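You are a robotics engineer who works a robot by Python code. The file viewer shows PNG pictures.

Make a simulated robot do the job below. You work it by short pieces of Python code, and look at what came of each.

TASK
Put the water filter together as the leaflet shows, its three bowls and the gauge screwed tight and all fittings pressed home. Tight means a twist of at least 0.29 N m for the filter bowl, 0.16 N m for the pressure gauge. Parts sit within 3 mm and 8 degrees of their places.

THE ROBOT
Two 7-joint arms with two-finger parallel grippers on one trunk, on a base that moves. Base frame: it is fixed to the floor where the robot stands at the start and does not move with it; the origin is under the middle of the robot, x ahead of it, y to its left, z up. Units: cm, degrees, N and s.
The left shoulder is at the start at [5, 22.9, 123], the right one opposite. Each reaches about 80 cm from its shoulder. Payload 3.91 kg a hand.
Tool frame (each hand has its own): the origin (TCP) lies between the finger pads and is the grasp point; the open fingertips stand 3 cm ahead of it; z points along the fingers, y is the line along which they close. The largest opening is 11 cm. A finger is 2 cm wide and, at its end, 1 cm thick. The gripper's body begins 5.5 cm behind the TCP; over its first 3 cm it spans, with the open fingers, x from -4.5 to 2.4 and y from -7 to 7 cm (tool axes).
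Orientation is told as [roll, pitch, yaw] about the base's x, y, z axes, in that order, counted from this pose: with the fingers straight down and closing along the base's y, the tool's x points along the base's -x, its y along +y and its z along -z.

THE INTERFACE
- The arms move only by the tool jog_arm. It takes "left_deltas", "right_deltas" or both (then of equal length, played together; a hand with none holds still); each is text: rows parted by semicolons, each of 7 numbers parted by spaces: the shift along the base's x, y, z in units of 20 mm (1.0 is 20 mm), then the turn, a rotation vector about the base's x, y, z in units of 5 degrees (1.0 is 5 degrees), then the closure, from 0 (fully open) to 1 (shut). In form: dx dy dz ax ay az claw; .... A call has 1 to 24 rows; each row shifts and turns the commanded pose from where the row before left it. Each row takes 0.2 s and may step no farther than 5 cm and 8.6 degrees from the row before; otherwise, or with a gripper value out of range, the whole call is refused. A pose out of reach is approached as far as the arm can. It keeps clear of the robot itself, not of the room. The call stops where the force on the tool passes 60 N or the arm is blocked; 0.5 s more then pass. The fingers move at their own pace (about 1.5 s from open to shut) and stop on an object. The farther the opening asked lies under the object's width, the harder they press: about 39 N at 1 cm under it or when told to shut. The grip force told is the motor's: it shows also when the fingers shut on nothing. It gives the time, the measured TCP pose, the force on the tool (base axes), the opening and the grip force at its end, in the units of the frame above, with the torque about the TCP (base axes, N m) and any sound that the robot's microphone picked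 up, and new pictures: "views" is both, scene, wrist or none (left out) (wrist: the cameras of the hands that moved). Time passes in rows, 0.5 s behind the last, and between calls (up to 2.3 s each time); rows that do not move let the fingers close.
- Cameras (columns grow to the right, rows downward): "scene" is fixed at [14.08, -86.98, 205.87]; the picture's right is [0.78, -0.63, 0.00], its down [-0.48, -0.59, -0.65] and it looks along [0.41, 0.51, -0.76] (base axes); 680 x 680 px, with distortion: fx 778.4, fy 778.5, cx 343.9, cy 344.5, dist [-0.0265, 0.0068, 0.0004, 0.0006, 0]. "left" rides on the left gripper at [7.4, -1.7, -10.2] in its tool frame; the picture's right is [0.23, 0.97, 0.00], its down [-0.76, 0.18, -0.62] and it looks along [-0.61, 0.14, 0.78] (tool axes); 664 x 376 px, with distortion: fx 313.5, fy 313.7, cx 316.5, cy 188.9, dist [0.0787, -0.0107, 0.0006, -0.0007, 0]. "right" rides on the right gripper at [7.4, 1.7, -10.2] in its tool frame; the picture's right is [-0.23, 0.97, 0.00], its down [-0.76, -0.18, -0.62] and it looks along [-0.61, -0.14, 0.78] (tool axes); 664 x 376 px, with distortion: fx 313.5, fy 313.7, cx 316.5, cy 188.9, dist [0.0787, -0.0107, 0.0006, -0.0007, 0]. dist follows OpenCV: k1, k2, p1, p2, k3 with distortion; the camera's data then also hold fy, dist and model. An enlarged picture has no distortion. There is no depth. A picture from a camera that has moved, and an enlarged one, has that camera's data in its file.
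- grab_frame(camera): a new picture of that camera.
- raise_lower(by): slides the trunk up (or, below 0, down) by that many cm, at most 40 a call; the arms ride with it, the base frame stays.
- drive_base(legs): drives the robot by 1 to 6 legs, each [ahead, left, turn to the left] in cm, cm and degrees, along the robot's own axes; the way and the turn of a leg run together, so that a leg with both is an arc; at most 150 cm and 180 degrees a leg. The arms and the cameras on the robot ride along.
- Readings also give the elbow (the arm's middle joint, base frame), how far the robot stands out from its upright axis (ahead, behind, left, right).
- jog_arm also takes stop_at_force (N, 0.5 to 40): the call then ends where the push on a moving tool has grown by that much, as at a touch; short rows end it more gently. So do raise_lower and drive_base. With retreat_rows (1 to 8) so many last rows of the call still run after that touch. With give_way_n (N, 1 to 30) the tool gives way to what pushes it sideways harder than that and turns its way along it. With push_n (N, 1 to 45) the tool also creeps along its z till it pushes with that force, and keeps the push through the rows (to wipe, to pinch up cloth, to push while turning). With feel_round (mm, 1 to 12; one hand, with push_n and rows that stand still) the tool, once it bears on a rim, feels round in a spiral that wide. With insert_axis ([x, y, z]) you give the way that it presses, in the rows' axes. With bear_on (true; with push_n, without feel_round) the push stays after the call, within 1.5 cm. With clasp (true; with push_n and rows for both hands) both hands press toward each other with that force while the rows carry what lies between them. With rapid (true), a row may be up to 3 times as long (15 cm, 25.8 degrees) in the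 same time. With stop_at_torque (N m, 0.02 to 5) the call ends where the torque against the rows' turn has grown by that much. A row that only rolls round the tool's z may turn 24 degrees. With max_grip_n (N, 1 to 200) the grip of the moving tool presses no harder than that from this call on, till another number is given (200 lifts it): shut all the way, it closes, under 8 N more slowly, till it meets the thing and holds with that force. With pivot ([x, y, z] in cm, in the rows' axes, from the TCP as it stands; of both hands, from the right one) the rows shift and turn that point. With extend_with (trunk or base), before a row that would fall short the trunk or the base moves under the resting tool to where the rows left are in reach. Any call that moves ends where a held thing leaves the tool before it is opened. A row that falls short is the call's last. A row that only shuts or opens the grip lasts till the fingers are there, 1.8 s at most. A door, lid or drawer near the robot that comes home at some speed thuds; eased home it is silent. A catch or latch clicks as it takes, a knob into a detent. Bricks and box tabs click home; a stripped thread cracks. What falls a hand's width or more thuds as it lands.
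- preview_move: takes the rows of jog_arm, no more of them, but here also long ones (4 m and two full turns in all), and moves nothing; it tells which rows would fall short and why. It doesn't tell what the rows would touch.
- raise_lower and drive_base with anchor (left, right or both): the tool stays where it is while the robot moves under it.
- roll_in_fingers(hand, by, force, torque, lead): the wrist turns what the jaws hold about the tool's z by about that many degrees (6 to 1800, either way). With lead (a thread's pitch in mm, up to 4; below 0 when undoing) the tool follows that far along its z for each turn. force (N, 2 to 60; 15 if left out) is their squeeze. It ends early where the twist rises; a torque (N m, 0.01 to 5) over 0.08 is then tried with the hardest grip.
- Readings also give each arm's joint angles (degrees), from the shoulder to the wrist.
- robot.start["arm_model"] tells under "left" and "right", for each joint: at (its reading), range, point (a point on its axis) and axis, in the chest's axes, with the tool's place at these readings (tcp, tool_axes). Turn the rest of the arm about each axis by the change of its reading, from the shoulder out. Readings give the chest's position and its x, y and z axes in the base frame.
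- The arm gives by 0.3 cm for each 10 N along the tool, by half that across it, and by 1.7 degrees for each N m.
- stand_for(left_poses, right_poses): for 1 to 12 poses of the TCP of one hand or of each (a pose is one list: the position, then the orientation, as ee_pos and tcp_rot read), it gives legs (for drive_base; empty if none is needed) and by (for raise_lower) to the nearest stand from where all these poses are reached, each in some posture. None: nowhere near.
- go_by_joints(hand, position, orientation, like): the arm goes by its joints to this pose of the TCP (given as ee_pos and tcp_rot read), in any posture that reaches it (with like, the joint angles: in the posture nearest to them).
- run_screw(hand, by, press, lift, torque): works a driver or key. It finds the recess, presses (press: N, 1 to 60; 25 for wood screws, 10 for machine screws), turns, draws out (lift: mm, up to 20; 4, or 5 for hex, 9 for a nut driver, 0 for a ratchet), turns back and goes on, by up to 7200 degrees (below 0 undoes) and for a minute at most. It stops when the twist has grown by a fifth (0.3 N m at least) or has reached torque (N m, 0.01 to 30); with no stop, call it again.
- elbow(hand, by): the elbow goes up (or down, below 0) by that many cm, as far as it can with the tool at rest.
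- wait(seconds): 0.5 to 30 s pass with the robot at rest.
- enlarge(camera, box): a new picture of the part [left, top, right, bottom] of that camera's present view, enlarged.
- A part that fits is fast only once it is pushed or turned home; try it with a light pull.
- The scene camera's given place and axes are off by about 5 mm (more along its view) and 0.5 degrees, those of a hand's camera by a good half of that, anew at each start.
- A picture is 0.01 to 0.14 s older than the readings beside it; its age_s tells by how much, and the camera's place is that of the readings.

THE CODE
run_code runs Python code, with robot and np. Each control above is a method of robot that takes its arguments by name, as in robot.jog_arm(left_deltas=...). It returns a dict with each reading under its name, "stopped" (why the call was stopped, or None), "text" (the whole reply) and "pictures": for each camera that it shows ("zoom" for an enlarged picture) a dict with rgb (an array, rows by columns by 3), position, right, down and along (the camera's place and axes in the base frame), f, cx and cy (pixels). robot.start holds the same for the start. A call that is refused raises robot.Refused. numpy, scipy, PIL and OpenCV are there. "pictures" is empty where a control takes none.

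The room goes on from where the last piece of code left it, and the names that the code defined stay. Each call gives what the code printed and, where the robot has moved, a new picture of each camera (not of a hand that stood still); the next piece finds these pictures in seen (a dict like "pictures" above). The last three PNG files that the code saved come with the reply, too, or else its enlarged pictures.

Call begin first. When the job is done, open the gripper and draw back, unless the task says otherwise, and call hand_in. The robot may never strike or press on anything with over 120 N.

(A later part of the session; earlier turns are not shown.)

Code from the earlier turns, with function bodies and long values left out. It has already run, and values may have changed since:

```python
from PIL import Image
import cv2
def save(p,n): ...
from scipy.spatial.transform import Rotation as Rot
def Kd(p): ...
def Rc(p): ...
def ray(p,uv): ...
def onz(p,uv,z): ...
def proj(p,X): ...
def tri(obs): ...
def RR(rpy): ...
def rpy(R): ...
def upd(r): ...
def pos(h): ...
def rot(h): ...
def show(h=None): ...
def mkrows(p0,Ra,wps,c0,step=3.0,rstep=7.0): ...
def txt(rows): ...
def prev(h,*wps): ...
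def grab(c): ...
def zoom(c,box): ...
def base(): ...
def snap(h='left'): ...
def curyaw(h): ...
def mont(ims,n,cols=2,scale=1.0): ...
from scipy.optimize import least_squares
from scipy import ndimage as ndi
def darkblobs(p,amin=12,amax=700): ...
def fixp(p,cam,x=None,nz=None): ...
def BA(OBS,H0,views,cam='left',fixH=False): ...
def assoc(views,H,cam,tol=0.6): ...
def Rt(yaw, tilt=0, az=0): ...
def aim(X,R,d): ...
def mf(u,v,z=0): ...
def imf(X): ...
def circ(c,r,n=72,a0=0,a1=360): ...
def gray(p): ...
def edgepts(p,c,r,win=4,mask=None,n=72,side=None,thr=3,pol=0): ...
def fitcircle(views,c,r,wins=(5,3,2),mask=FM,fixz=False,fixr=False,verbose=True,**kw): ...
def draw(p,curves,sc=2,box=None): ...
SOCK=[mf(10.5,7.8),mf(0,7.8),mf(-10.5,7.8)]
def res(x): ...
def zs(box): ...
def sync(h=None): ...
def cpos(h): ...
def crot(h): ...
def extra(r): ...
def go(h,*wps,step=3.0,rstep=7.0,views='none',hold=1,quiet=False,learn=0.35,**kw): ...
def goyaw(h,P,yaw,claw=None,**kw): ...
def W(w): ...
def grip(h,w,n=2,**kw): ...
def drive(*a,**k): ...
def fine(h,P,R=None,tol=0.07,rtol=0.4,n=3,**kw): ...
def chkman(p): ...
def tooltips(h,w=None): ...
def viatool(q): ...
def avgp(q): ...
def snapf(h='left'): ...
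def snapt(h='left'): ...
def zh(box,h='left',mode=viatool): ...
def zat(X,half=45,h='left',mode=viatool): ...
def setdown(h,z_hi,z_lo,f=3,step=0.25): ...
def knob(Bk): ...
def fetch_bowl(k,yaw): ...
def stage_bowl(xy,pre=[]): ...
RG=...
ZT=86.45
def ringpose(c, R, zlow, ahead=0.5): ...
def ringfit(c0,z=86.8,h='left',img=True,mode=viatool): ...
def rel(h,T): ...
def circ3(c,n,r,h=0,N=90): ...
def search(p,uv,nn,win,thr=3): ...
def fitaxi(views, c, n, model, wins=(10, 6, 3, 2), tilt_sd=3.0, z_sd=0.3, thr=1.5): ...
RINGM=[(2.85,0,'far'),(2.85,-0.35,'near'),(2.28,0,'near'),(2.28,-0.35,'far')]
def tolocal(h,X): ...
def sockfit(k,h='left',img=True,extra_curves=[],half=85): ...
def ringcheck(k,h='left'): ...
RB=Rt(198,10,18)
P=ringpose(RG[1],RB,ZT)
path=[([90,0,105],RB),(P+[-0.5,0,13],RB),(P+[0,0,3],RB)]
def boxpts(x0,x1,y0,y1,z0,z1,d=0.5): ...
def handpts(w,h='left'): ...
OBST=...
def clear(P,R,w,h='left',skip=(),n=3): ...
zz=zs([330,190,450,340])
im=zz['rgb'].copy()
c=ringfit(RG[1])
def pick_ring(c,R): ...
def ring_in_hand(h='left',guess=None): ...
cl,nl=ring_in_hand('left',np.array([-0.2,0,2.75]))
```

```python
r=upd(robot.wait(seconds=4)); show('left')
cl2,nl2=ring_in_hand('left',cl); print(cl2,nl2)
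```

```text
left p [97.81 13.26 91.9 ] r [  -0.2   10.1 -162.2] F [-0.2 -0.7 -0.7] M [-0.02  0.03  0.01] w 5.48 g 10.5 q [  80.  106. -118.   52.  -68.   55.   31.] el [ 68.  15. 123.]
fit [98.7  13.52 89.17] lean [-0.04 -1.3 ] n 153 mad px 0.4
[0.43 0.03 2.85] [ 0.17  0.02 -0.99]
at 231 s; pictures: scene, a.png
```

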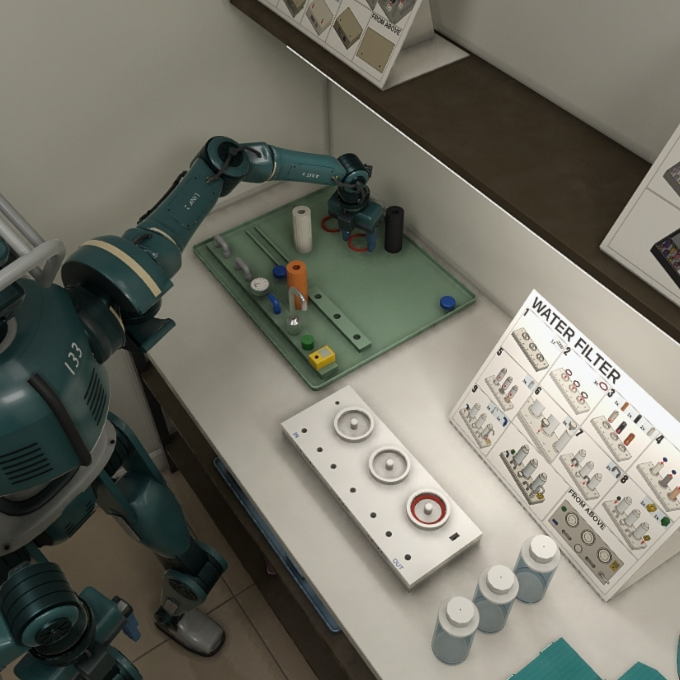

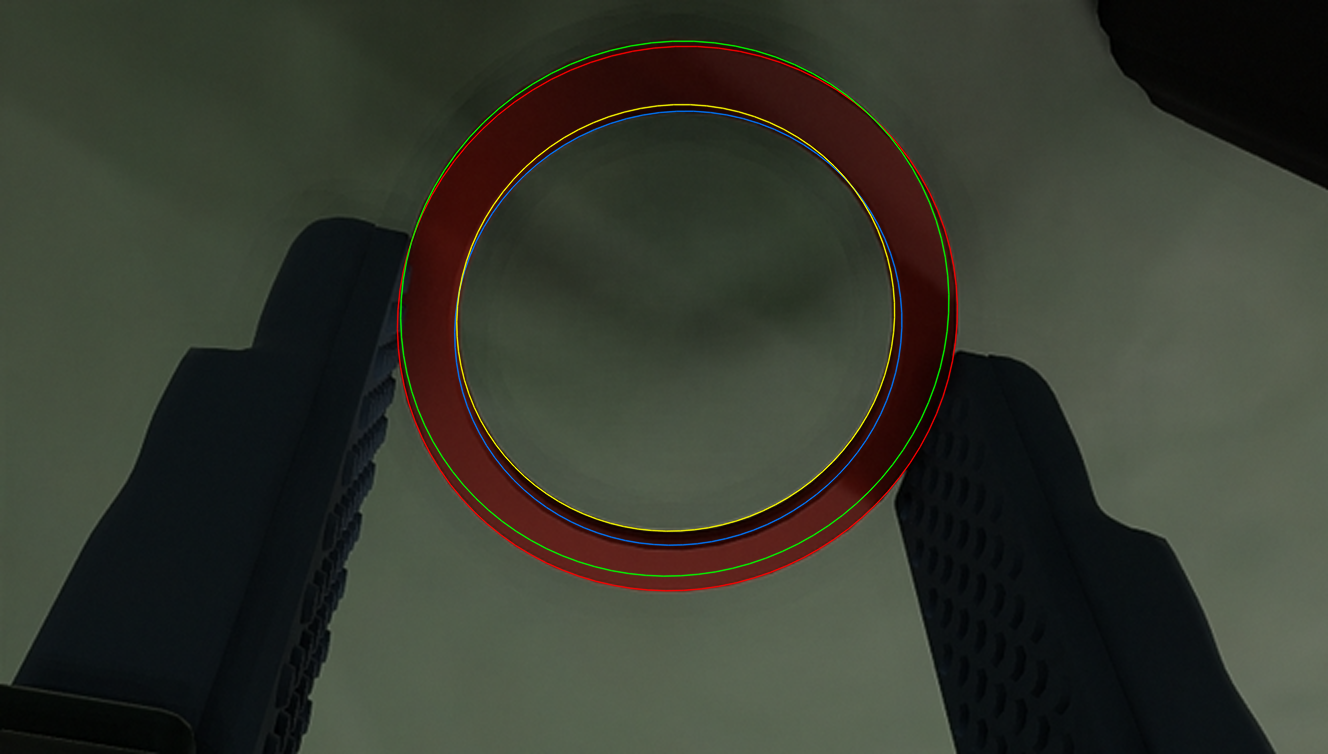

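```python
def pathclear(h,wps,w,skip=(),n=3):
    p=cpos(h);R=crot(h);out=[]
    for wp in wps:
        p1=np.array(wp[0],float); R1=wp[1] if len(wp)>1 and wp[1] is not None else R
        if np.ndim(R1)==1: R1=RR(R1)
        rv=Rot.from_matrix(R1@R.T).as_rotvec(); m=int(max(1,np.linalg.norm(p1-p)/2,np.linalg.norm(rv)*57.3/10))
        for i in range(1,m+1):
            q=p+(p1-p)*i/m; out+=[c+(tuple(np.round(q).astype(int).tolist()),) for c in clear(q,Rot.from_rotvec(rv*i/m).as_matrix()@R,w,h,skip,2)]
        p=p1;R=R1
    out.sort(); seen_=set(); res=[]
    for o in out:
        if o[2] not in seen_: seen_.add(o[2]); res.append(o)
    return res[:n]
def place_ring(k,R,cl,nl):
    cc=sockfit(k,img=False); d=cc-(pos('left')+rot('left')@cl); print('ring - socket',-d)
    assert np.linalg.norm(d[:2])<0.5
    T=cpos('left')+[d[0],d[1],d[2]+1.5]
    r=go('left',(T+[0,0,0.35],),step=0.5,learn=0,stop_at_force=3)
    cc=sockfit(k,img=False); d=cc-(pos('left')+rot('left')@cl); print('ring - socket',-d); T[:2]=cpos('left')[:2]+d[:2]
    r=go('left',(T+[0,0,0.3],),step=0.5,learn=0,stop_at_force=3)
    r=go('left',(T+[0,0,-0.5],),step=0.08,learn=0,stop_at_force=2.5,hold=0); show('left')
    cc=sockfit(k,extra_curves=[circ3(pos('left')+rot('left')@cl,rot('left')@nl,2.85)])
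    d=pos('left')+rot('left')@cl-cc; print('ring - socket',d); return d
k=1; R=Rt(180,10,0)
T=SOCK[k]+[0,0,1.2+0.35+1.2]-R@cl
path=[([95,9,94],RB),([92,-4,95],RB),([88,-16,96],R),([76,-23,97],R),(T+[0,0,2],R),(T,R)]
print(pathclear('left',path,5.5),prev('left',*path))
r=go('left',*path,step=2.0,hold=2); show('left')
cl,nl=ring_in_hand('left',cl); print(cl,nl)
d=place_ring(k,R,cl,nl)
```

```text
[(4.2, 'body', 'white', (96, 11, 93)), (4.6, 'finger', 'black', (96, 11, 93)), (6.7, 'body', 'orange', (94, 2, 94))] every row is in reach
left p [ 64.08 -34.7   95.13] r [   0.2    9.8 -179.7] F [ 0.9 -0.9  0.2] M [-0.01 -0.02  0.01] w 5.48 g 10.1 q [  75.   64.  -88.  105. -108.   85.  116.] el [ 71.  -7. 119.]
fit [ 64.99 -34.74  92.39] lean [ 0.15 -1.16] n 147 mad px 0.31
[0.44 0.04 2.85] [ 0.17  0.02 -0.98]
fit [ 64.94 -34.77  89.72] lean [0. 0.] n 99 mad px 0.39
socket off [-0.01 -0.06  0.06]
ring - socket [0.05 0.02 2.68]
fit [ 65.05 -34.69  89.92] lean [-0.  0.] n 89 mad px 0.46
socket off [0.1  0.02 0.26]
ring - socket [-0.01  0.09  1.53]
  >> stopped in row 6 (left hand): the force on the tool changed by as much as was asked; the commanded pose now lies on the row's line, as far along as the tool got
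left p [ 64.   -34.73  94.04] r [   0.1    9.8 -179.7] F [-0.4 -0.2 -0.1] M [0.02 0.01 0.02] w 5.48 g 9.7 q [  74.   63.  -88.  104. -109.   84.  116.] el [ 71.  -7. 118.]
fit [ 64.95 -34.67  89.81] lean [0. 0.] n 83 mad px 0.36
socket off [0.   0.04 0.15]
ring - socket [-0.04 -0.1   1.49]
at 242 s; pictures: scene, left, a.png
```

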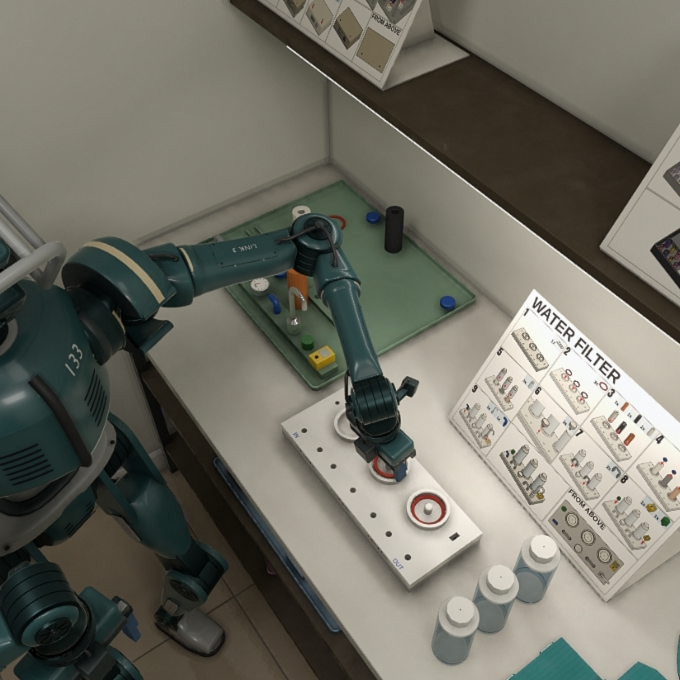

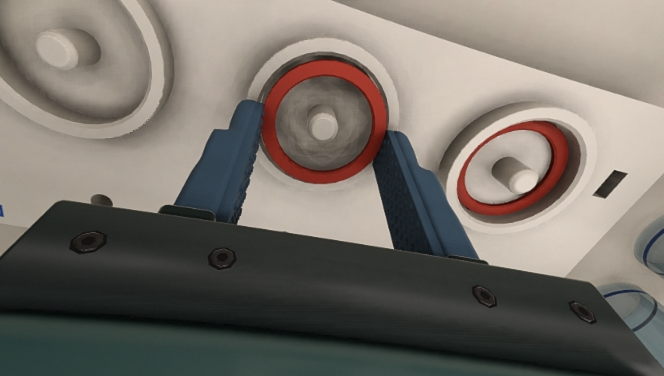

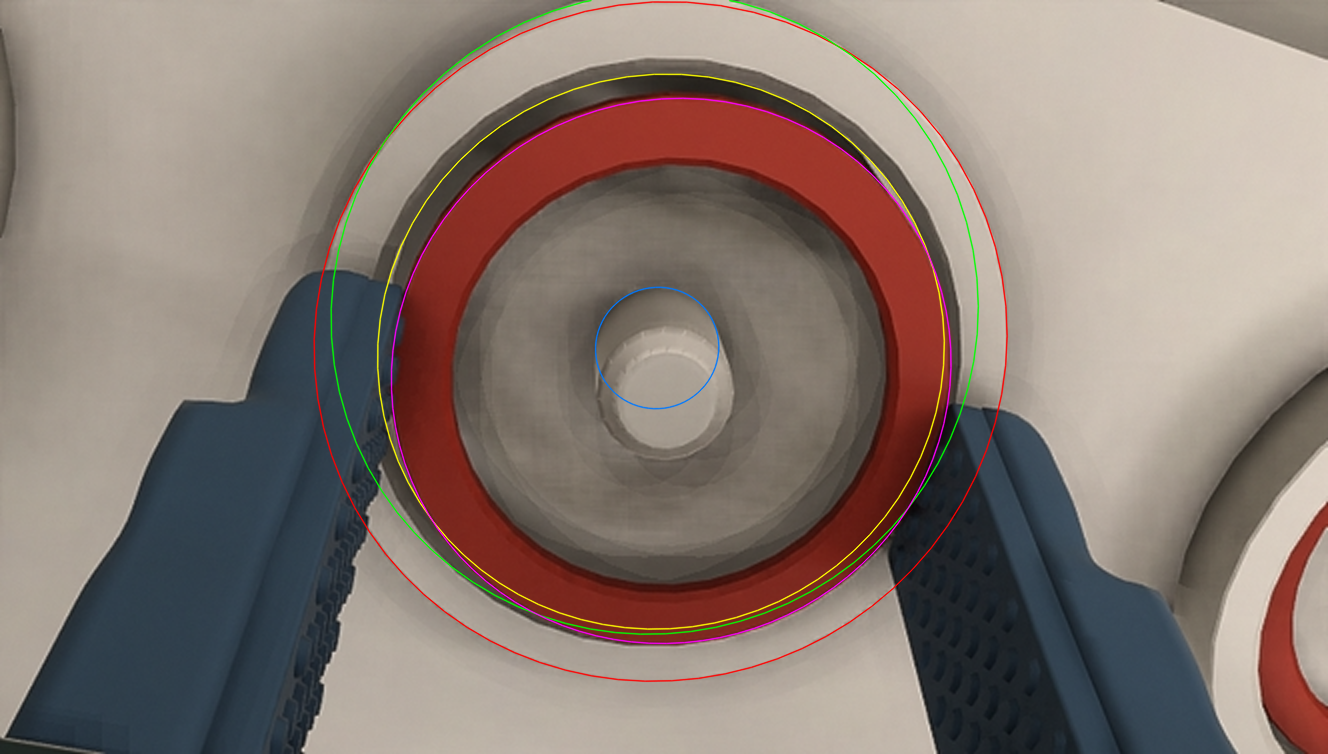

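```python
def ringcheck(k,h='left'):
    Q=zat(SOCK[k]+[0,0,0.8],85,h)
    cc,_=fitaxi([Q],SOCK[k],[0,0,1],[(3.575,1.17,'near'),(3.575,0.0,'near'),(0.685,0.0,'near')],wins=(7,4,3,2),tilt_sd=0.05,z_sd=0.02)
    Image.fromarray(draw(Q,[circ(cc+[0,0,0.35],2.85),circ(cc+[0,0,0.35],2.28),circ(cc,2.28)],2)).save('a.png')
grip('left',6.6,n=3)
r=go('left',(cpos('left')+[0,0,2.0],),step=1.0,hold=2); show('left')
ringcheck(k)
```

```text
left p [ 64.09 -34.73  95.97] r [   0.2    9.8 -179.7] F [-0.5 -0.1  0.7] M [0.01 0.   0.  ] w 6.57 g 0.0 q [  76.   64.  -87.  106. -108.   86.  115.] el [ 71.  -7. 119.]
fit [ 65.08 -34.67  89.66] lean [0. 0.] n 102 mad px 0.41
at 244 s; pictures: scene, left, a.png
```

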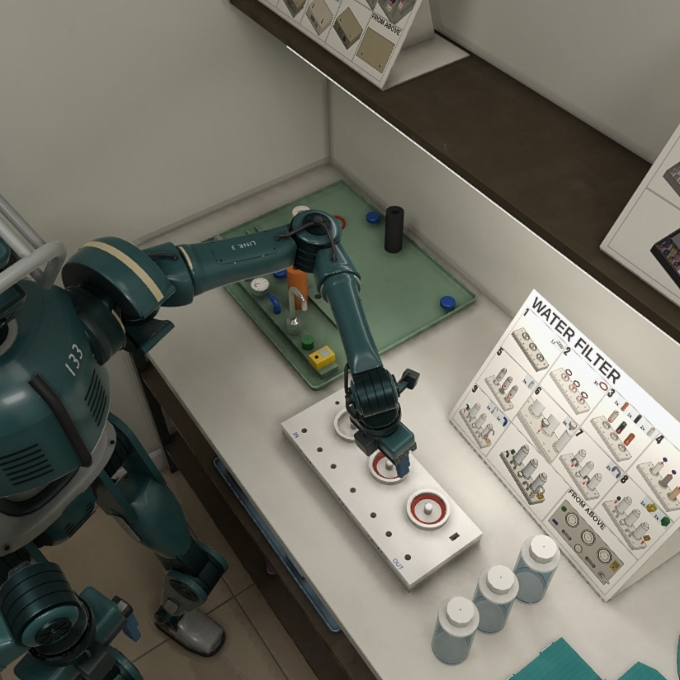

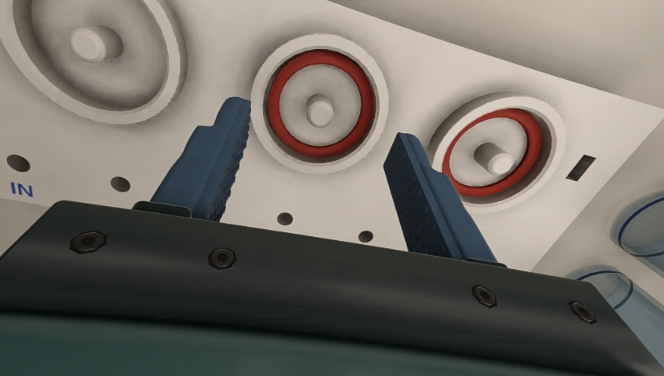

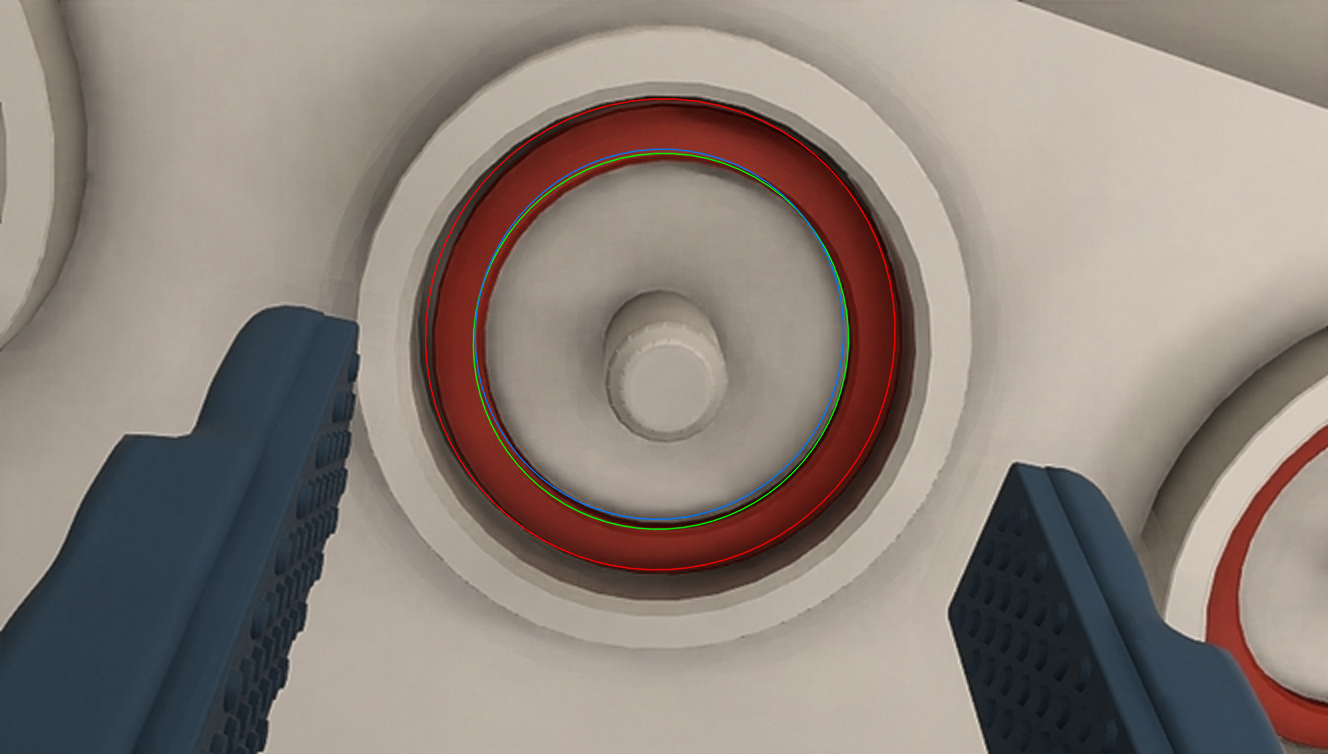

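```python
r=go('left',([66,-33,106],Rt(180,0,0),W(7.0)))
c_,th=base(); r=drive(18.1-c_[0],8.7-c_[1]); show('left')
RA=Rt(190,10,10); P=ringpose(RG[0],RA,ZT)
path=[([80,-12,106],RA),([92,4,105],RA),(P+[-0.3,0,13],RA),(P+[0,0,3],RA)]
print(pathclear('left',path+[(P,RA)],7.0),prev('left',*path,(P,RA)))
```

```text
drive dt 1.5 None (array([ 18.07,   8.68, 122.79]), np.float64(-71.9709091224851)) [17.76, 8.75, -72.1] [49.2, 29.5, 57.9, 52.8]
left p [ 66.47 -21.17 106.13] r [  0.    0.2 179.8] F [ 0.3 -0.4 -0.3] M [-0.02  0.    0.01] w 6.95 g 0.0 q [ 84.  70. -78. 104. -91.  96. 105.] el [ 72.   8. 122.]
[(2.4, 'body', 'white', (99, 25, 90)), (3.8, 'wrist', 'shelf', (87, -2, 105)), (5.4, 'finger', 'cap2', (99, 25, 95))] every row is in reach
at 247 s; pictures: scene, right, left
```

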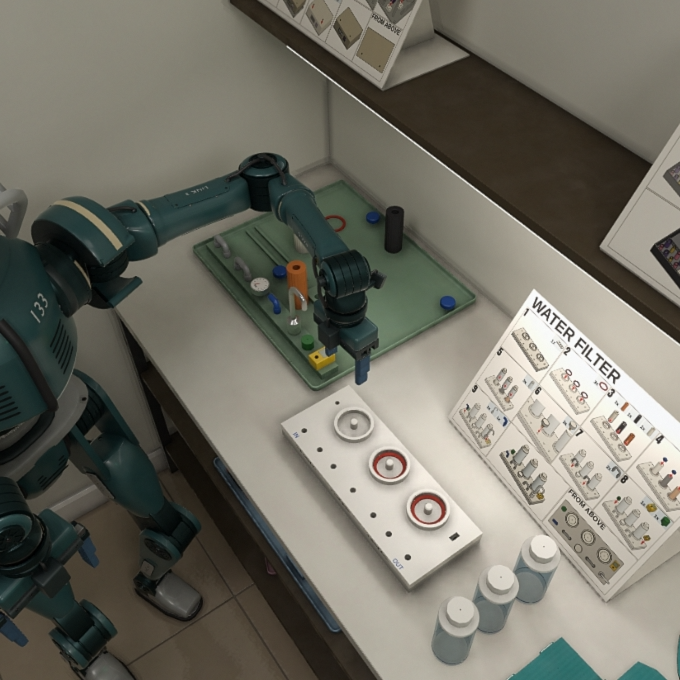

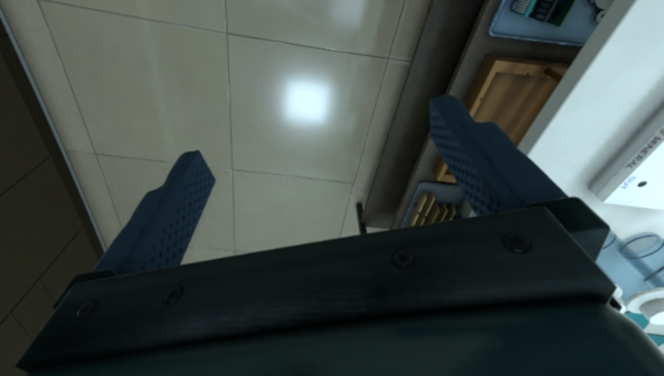

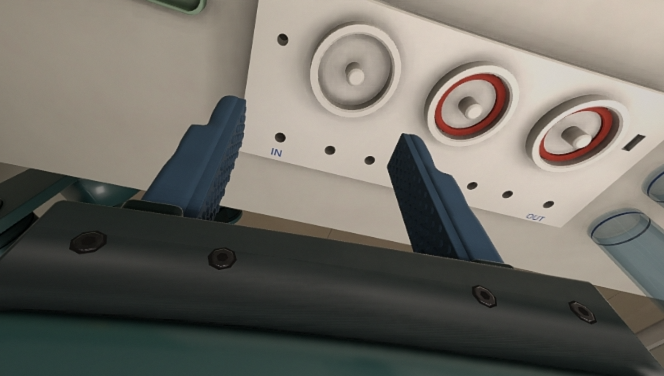

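```python
r=go('left',*path,step=2.5,hold=2); show('left')
c=ringfit(RG[0],img=False)
assert np.linalg.norm(c[:2]-RG[0][:2])<0.4
def pick_ring(c,R):
    T=rel('left',ringpose(c,R,ZT,0.4))
    r=go('left',(T+[0,0,0.5],R),step=1.0,stop_at_force=4,learn=0); assert not r['stopped']
    c=ringfit(c,img=False); T2=rel('left',ringpose(c,R,ZT,0.4)); print(T2-T); T[:2]=T2[:2]
    r=go('left',(T+[0,0,0.45],R),step=1.0,stop_at_force=4,learn=0); assert not r['stopped']
    r=go('left',(T+[0,0,-0.5],R),step=0.08,stop_at_force=2.5,hold=0,learn=0); show('left'); assert r['stopped']
    low=min(t[:,2].min() for t in tooltips('left')); print('low corner z',low); assert low<86.6
    g=tolocal('left',[c[0],c[1],low+0.4]); g[1]=0
    r=go('left',(None,None,1.0),hold=3,max_grip_n=10,learn=0); show('left')
    r=go('left',(cpos('left')+[0,0,2.5],),step=0.7,hold=2); show('left')
    return ring_in_hand('left',g)
cl,nl=pick_ring(c,RA); print(cl,nl)
```

```text
left p [99.4  24.71 92.47] r [  -0.1    9.9 -170. ] F [ 0.4  0.5 -0.5] M [ 0.04 -0.04 -0.03] w 6.95 g 0.0 q [  90.  106. -118.   47.  -73.   60.   21.] el [ 68.  27. 121.]
ring [99.48 24.57 86.8 ] [99.52 24.61] [99.49 24.58]
ring [99.47 24.58 86.8 ] [99.5  24.59] [99.49 24.59]
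[ 0.09  0.15 -0.05]
  >> stopped in row 9 (left hand): the force on the tool changed by as much as was asked; the commanded pose now lies on the row's line, as far along as the tool got
left p [99.54 24.59 89.57] r [  -0.1    9.9 -170. ] F [ 0.  -0.7  0.9] M [-0.01  0.01  0.  ] w 6.95 g 0.1 q [  95.  102. -133.   43.  -64.   55.   18.] el [ 69.  25. 120.]
low corner z 86.43505337933128
left p [99.54 24.59 89.57] r [  -0.1    9.8 -170. ] F [-1.1  0.   1. ] M [ 0.02  0.01 -0.03] w 5.49 g 9.2 q [  95.  102. -132.   43.  -64.   55.   18.] el [ 69.  25. 120.]
left p [99.57 24.58 92.08] r [  -0.1    9.8 -169.9] F [ 0.4 -0.2 -0.6] M [0.   0.01 0.02] w 5.49 g 9.5 q [  89.  105. -120.   46.  -71.   59.   20.] el [ 68.  26. 121.]
fit [99.67 24.58 89.39] lean [-0.39 -0.3 ] n 152 mad px 0.35
[-0.36  0.02  2.67] [ 0.16  0.   -0.99]
at 261 s; pictures: scene, left, a.png
```

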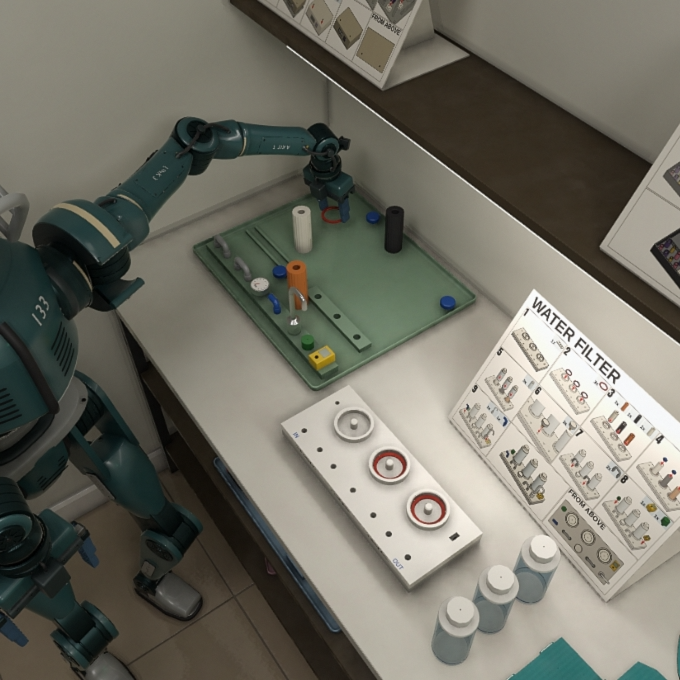

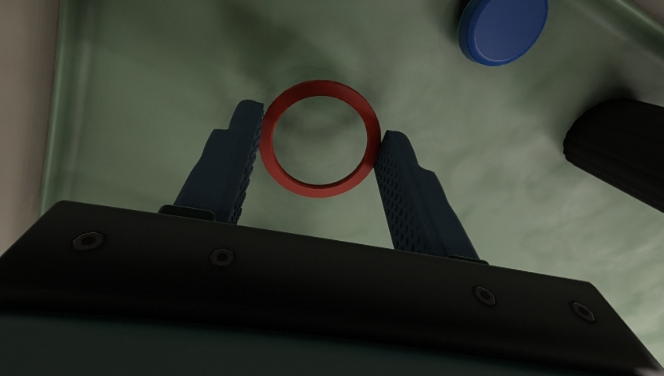

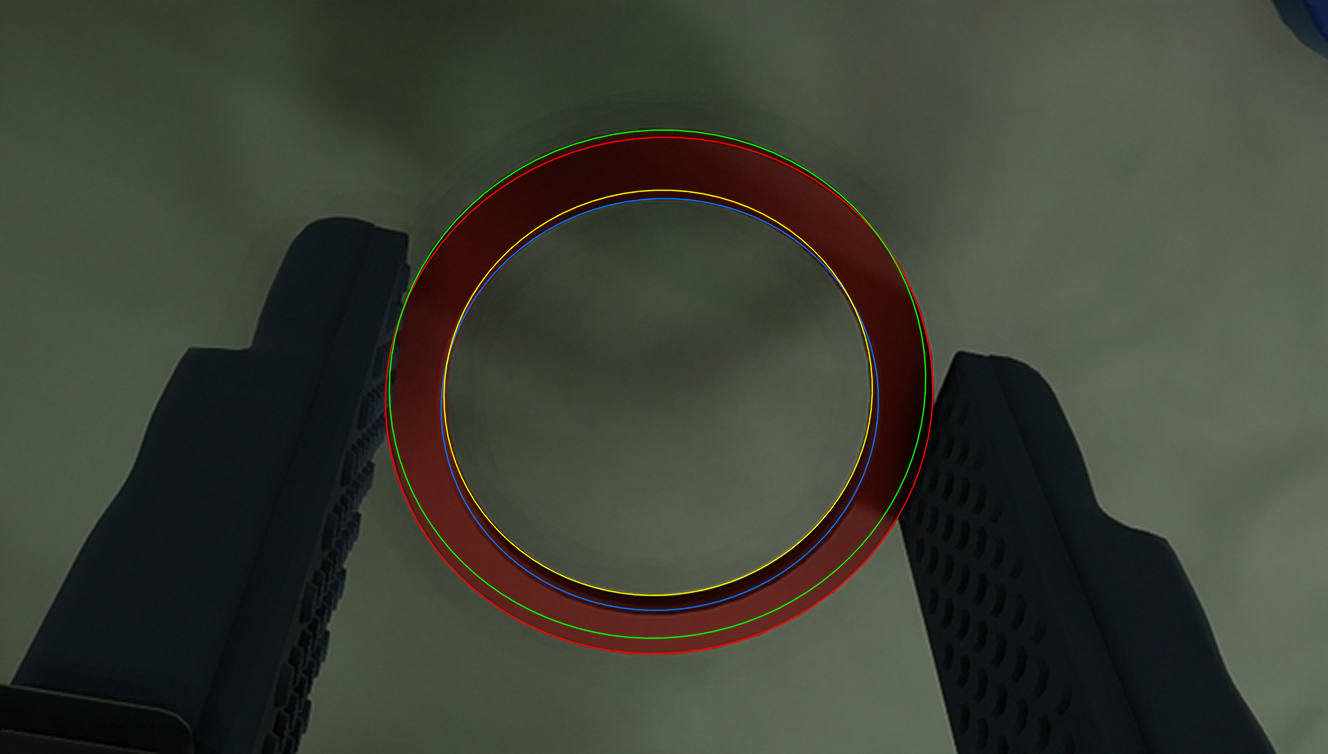

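```python
k=0; R=Rt(180,10,0)
T=SOCK[k]+[0,0,1.2+0.35+1.2]-R@cl
path=[([99.3,24,101.5],RA),([95,9,101.5],RA),([88,-14,100],R),([76,-21,99],R),(T+[0,0,3],R),(T,R)]
print(pathclear('left',path,5.5),prev('left',*path))
r=go('left',*path,step=2.0,hold=2); show('left')
cl,nl=ring_in_hand('left',cl); print(cl,nl)
d=place_ring(k,R,cl,nl)
```

```text
[(3.7, 'body', 'white', (99, 24, 94)), (4.9, 'finger', 'black', (97, 15, 102)), (5.3, 'cam', 'wall', (99, 24, 94))] every row is in reach
left p [ 65.41 -24.31  94.97] r [   0.    10.  -179.7] F [ 0.3  0.5 -0.3] M [ 0.01 -0.01 -0.02] w 5.49 g 9.8 q [  73.   61.  -85.  101. -109.   86.  113.] el [ 71.   4. 118.]
fit [ 65.52 -24.34  92.27] lean [-0.11 -0.67] n 145 mad px 0.31
[-0.36  0.04  2.68] [ 0.17  0.01 -0.99]
fit [ 65.56 -24.23  89.66] lean [0. 0.] n 92 mad px 0.46
socket off [-0.06 -0.    0.  ]
ring - socket [-0.04 -0.11  2.61]
fit [ 65.61 -24.32  89.66] lean [ 0. -0.] n 96 mad px 0.51
socket off [-0.02 -0.09  0.  ]
ring - socket [-0.02 -0.    1.89]
  >> stopped in row 7 (left hand): the force on the tool changed by as much as was asked; the commanded pose now lies on the row's line, as far along as the tool got
left p [ 65.51 -24.2   93.84] r [   0.    10.  -179.7] F [-0.2  0.1  0.8] M [-0.02  0.02 -0.01] w 5.49 g 9.5 q [  72.   61.  -85.  100. -110.   84.  113.] el [ 71.   4. 118.]
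fit [ 65.59 -24.23  89.66] lean [0. 0.] n 90 mad px 0.4
socket off [-0.04  0.01 -0.  ]
ring - socket [ 0.03 -0.01  1.48]
at 274 s; pictures: scene, left, a.png
```

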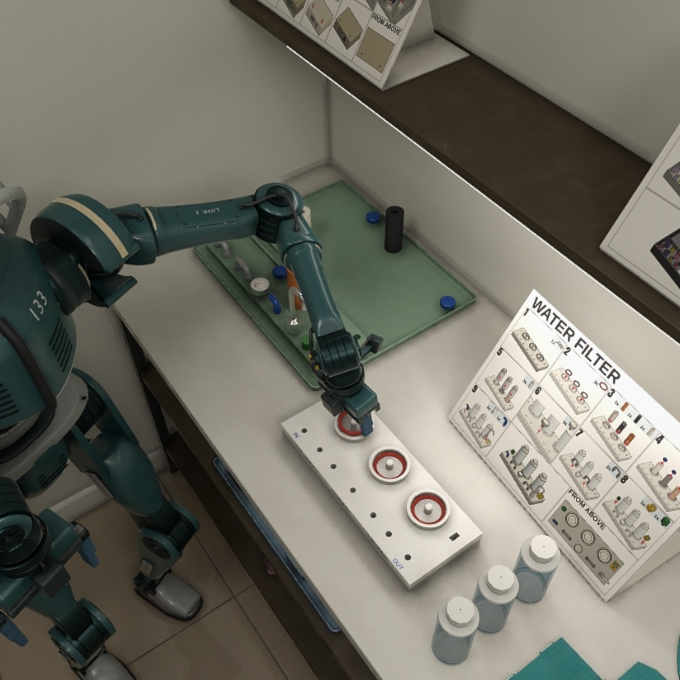

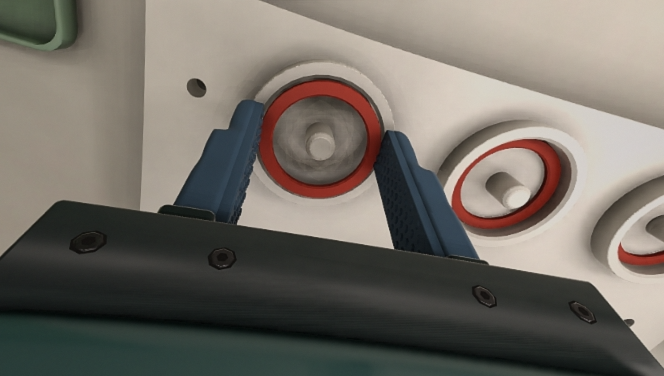

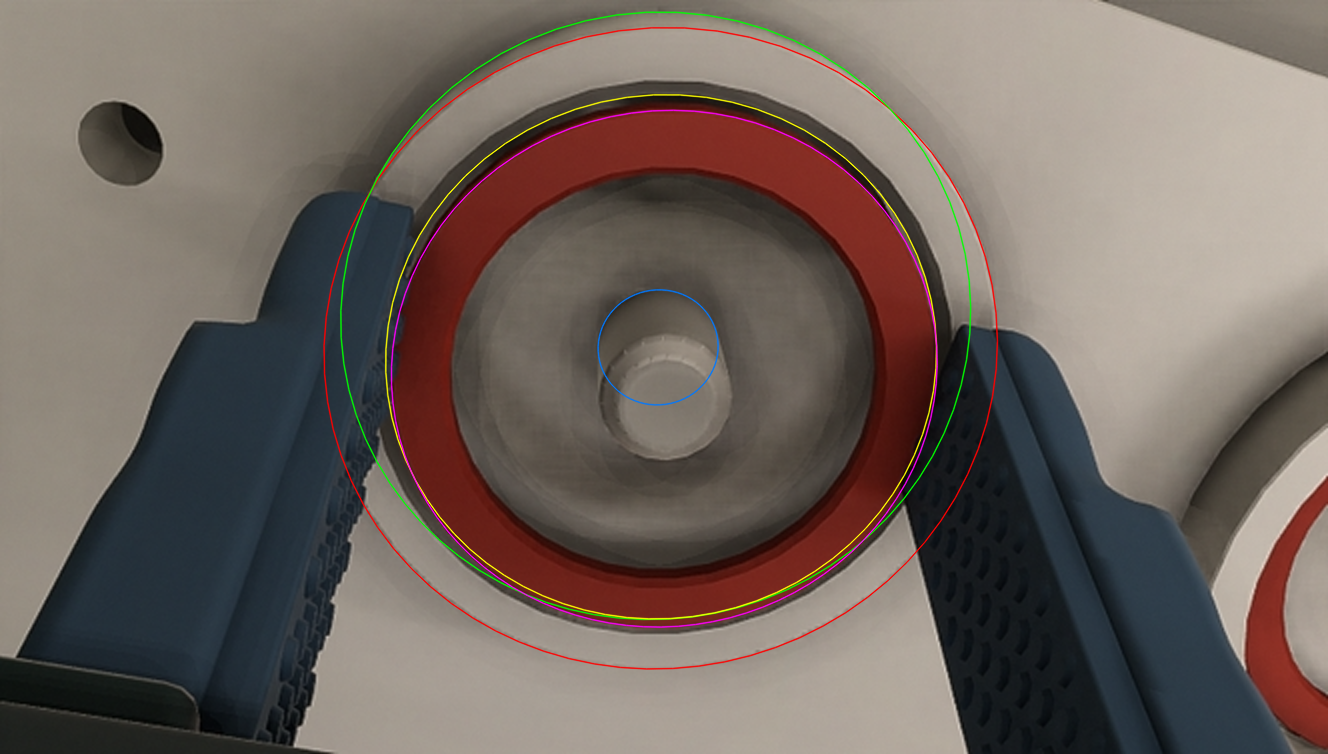

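```python
grip('left',6.6,n=3)
r=go('left',(cpos('left')+[0,0,2.0],),step=1.0,hold=2); show('left')
ringcheck(k)
r=go('left',([72,-20,106],Rt(170,0,0)),([82,-8,106],Rt(150,0,0)),hold=2); show('left')
z=zs([315,385,465,545]); Image.fromarray(draw(z,[circ(s+[0,0,0.35],2.28) for s in SOCK],1)).save('b.png')
```

```text
left p [ 65.67 -24.28  95.87] r [   0.    10.  -179.7] F [ 0.3 -0.5 -0.3] M [0.01 0.   0.  ] w 6.61 g 0.1 q [  73.   62.  -84.  101. -109.   87.  112.] el [ 71.   4. 119.]
fit [ 65.63 -24.37  89.66] lean [ 0. -0.] n 110 mad px 0.4
left p [ 82.03  -8.05 106.21] r [  0.1  -0.1 149.9] F [-0.8 -0.2  0.8] M [-0.01  0.02 -0.02] w 6.61 g 0.1 q [ 77.  92. -74.  93. -89.  93.  42.] el [ 71.  20. 124.]
at 279 s; pictures: scene, left, a.png, b.png
```

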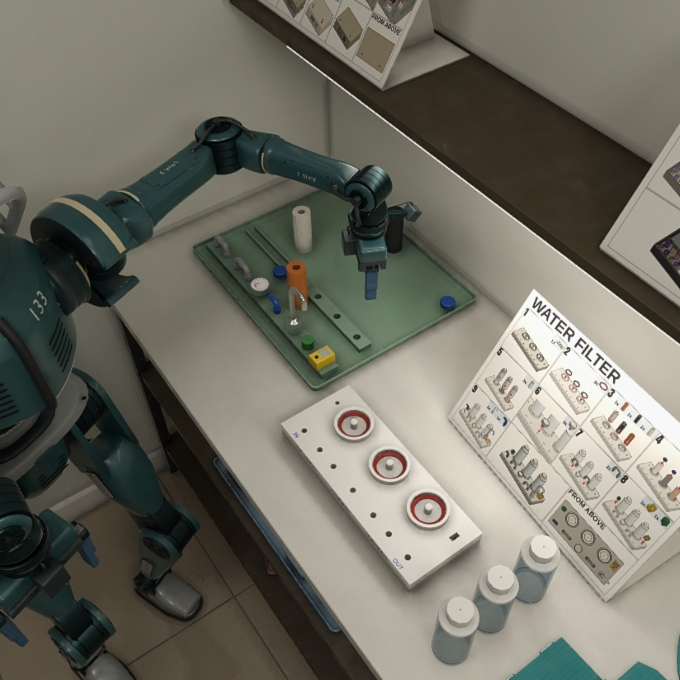

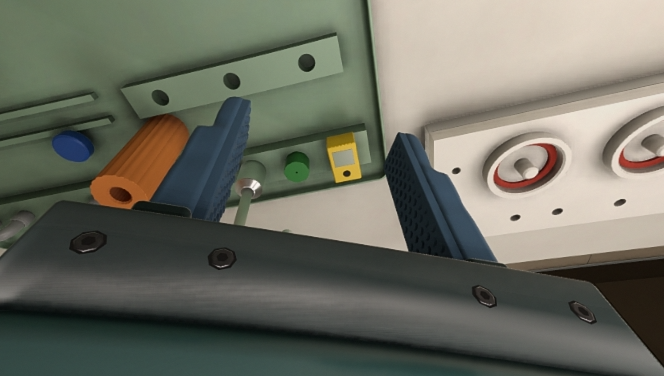

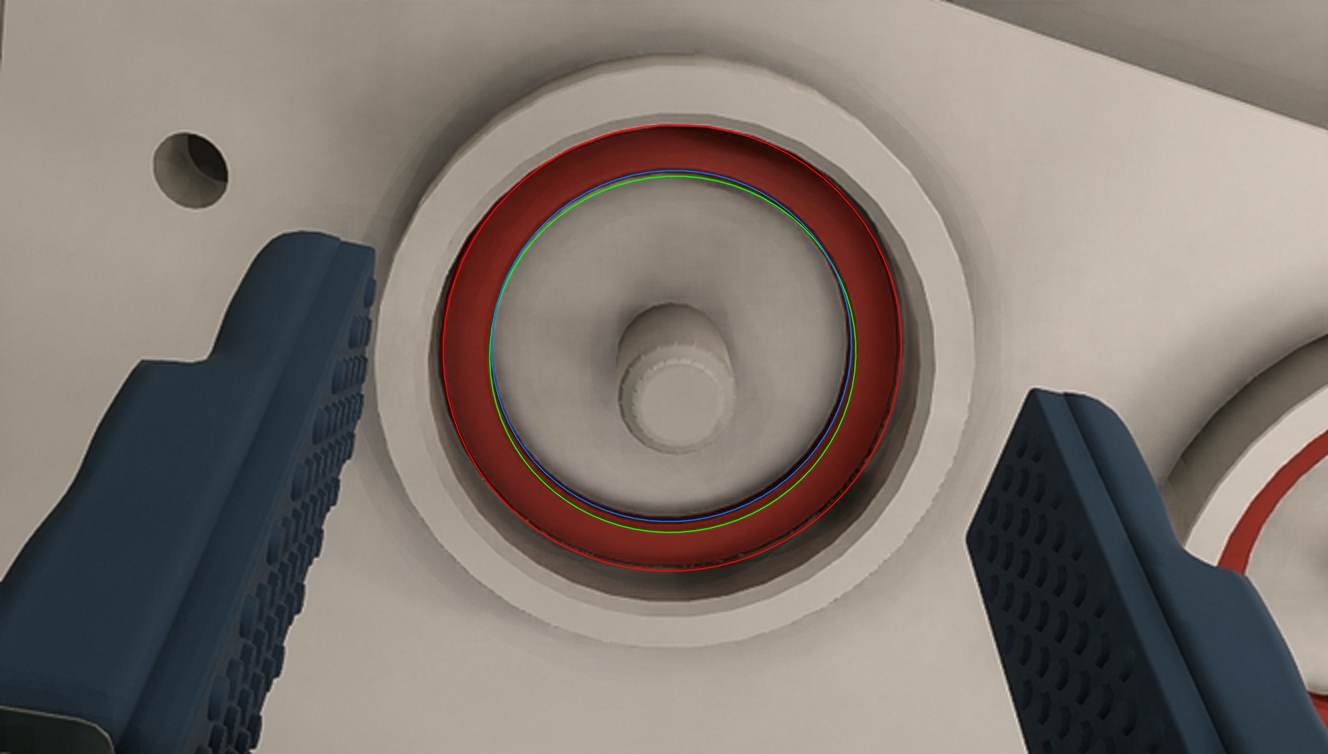

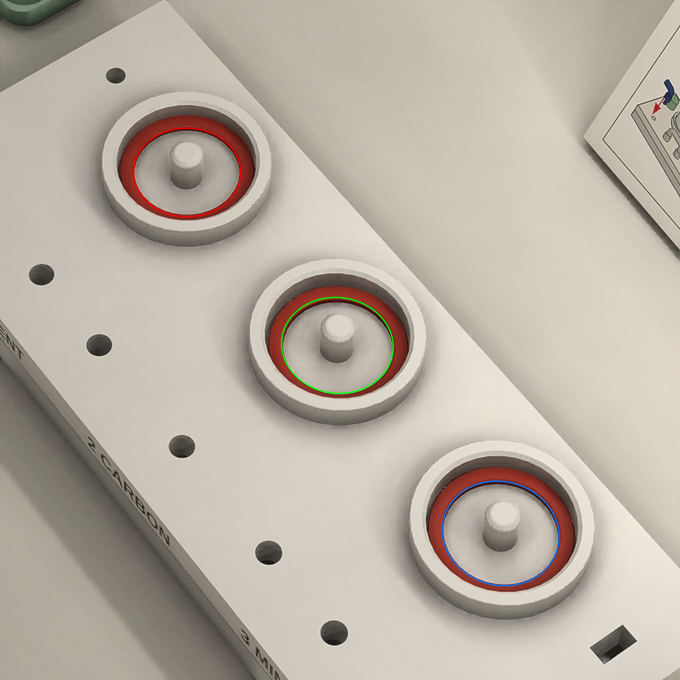

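```python
CT={'white':np.array([89.32,22.58,96.85]),'black':np.array([105.24,9.94,96.85]),'orange':np.array([78.15,9.41,96.85])}
CH=10.4
def cartfit(c,n=[0,0,1],h='left',half=90,bottom=True,z_sd=0.1,tilt_sd=1.0,wins=(12,8,4,3),img='a.png',thr=1.2):
    Q=zat(np.array(c)-np.array(n)*3,half,h)
    M=[(0.75,0,None),(1.98,0,'far')]+([(1.98,-CH,'near')] if bottom else [])
    cc,nn=fitaxi([Q],c,n,M,wins=wins,tilt_sd=tilt_sd,z_sd=z_sd,thr=thr)
    if img: Image.fromarray(draw(Q,[circ3(cc,nn,r,hh) for r,hh,s in M],2)).save(img)
    return cc,nn
R=Rt(180,0,0); P=CT['white']+[0,0,4.2]
path=[([90,8,104],R,W(6.0)),(P+[0,0,2],R),(P,R)]
print(pathclear('left',path+[(P-[0,0,5],R)],6.0,skip=('white',)),prev('left',*path,(P-[0,0,5],R)))
r=go('left',*path,hold=2); show('left')
cc,nn=cartfit(CT['white'],tilt_sd=0.05,z_sd=0.3)
```

```text
[(3.7, 'wrist', 'shelf', (83, -6, 106)), (8.5, 'body', 'orange', (89, 23, 96)), (8.5, 'finger', 'cap1', (89, 23, 96))] every row is in reach
left p [ 89.22  22.86 101.04] r [  0.3   0.  179.8] F [-0.2  0.2 -0.1] M [0.   0.02 0.  ] w 6.0 g 0.0 q [ 82. 124. -95.  79. -83.  79.  26.] el [ 62.  34. 126.]
fit [89.36 22.58 96.91] lean [0.41 0.01] n 177 mad px 0.49
at 282 s; pictures: scene, left, a.png
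```

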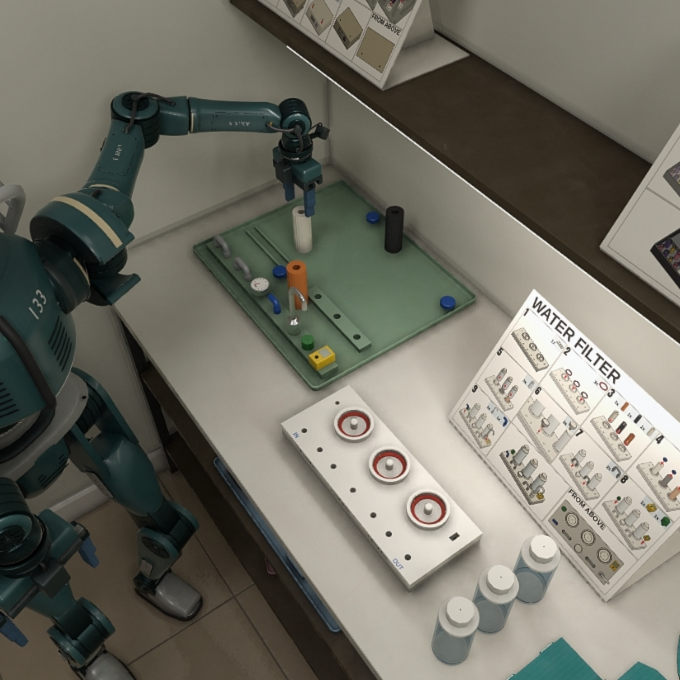

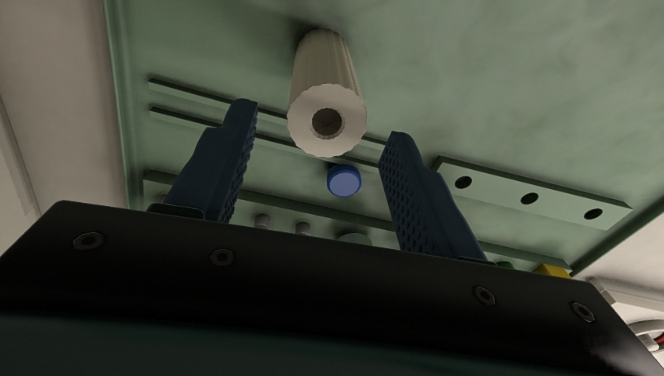

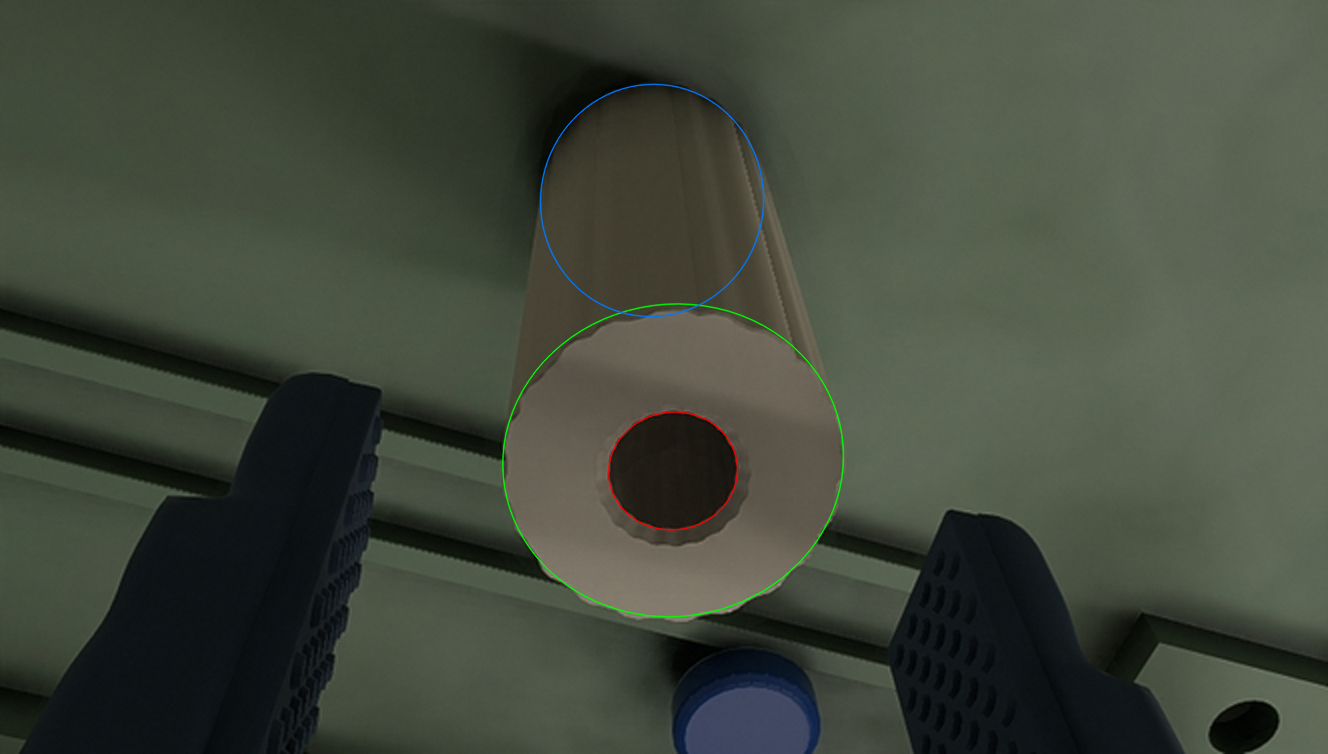

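```python
CH=10.5
for k_ in CT: CT[k_][2]=96.97
def cartfit(c,n=[0,0,1],h='left',half=90,bottom=True,z_sd=0.1,tilt_sd=1.0,wins=(12,8,4,3),img='a.png',thr=1.2):
    Q=zat(np.array(c)-np.array(n)*3,half,h)
    M=[(0.75,-0.15,None),(1.97,0,'far')]+([(1.97,-CH,'near')] if bottom else [])
    cc,nn=fitaxi([Q],c,n,M,wins=wins,tilt_sd=tilt_sd,z_sd=z_sd,thr=thr)
    if img: Image.fromarray(draw(Q,[circ3(cc,nn,r,hh) for r,hh,s in M],2)).save(img)
    return cc,nn
cc,nn=cartfit(CT['white'],tilt_sd=0.05,z_sd=0.1,img=None)
T=rel('left',cc+[0,0,-0.5])
r=go('left',(T,),step=1.0,stop_at_force=3,learn=0); show('left'); assert not r['stopped']
cc,nn=cartfit(cc,tilt_sd=0.05,z_sd=0.1,img=None); print(tolocal('left',cc))
T=rel('left',cc+[0,0,-0.5]); r=go('left',(T,),step=1.0,learn=0)
r=go('left',(None,None,1.0),hold=3,max_grip_n=25,learn=0); show('left')
g=tolocal('left',cc); g[1]=0
r=go('left',(cpos('left')+[0,0,3],),step=1.0,hold=2); show('left')
cc,nn=cartfit(pos('left')+rot('left')@g,tilt_sd=2)
cl=tolocal('left',cc); nl=rot('left').T@nn; print(cl,nl,'bottom',cl-CH*nl)
```

```text
fit [89.3  22.57 96.93] lean [ 0. -0.] n 176 mad px 0.27
left p [89.44 22.37 96.57] r [  0.2   0.  179.8] F [ 0.2 -0.7 -0.4] M [ 0.02 -0.01  0.02] w 6.0 g 0.0 q [  84.  122. -104.   78.  -82.   72.   26.] el [ 63.  33. 125.]
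fit [89.38 22.6  96.93] lean [ 0. -0.] n 159 mad px 0.49
[-0.06 -0.23 -0.36]
left p [89.32 22.51 96.46] r [  0.2   0.1 179.8] F [-0.6  0.3  1.4] M [ 0.03  0.   -0.02] w 3.94 g 21.1 q [  84.  122. -104.   78.  -82.   72.   26.] el [ 63.  33. 125.]
left p [89.38 22.65 99.36] r [  0.3   0.  179.8] F [-0.1 -0.3 -0.7] M [-0.02  0.01 -0.03] w 3.94 g 21.3 q [ 80. 123. -97.  79. -82.  76.  26.] el [ 62.  34. 125.]
fit [89.33 22.63 99.89] lean [0.08 0.1 ] n 166 mad px 0.5
[-0.05  0.03 -0.53] [ 0.  0. -1.] bottom [-0.06 -0.01  9.97]
at 288 s; pictures: scene, left, a.png
```

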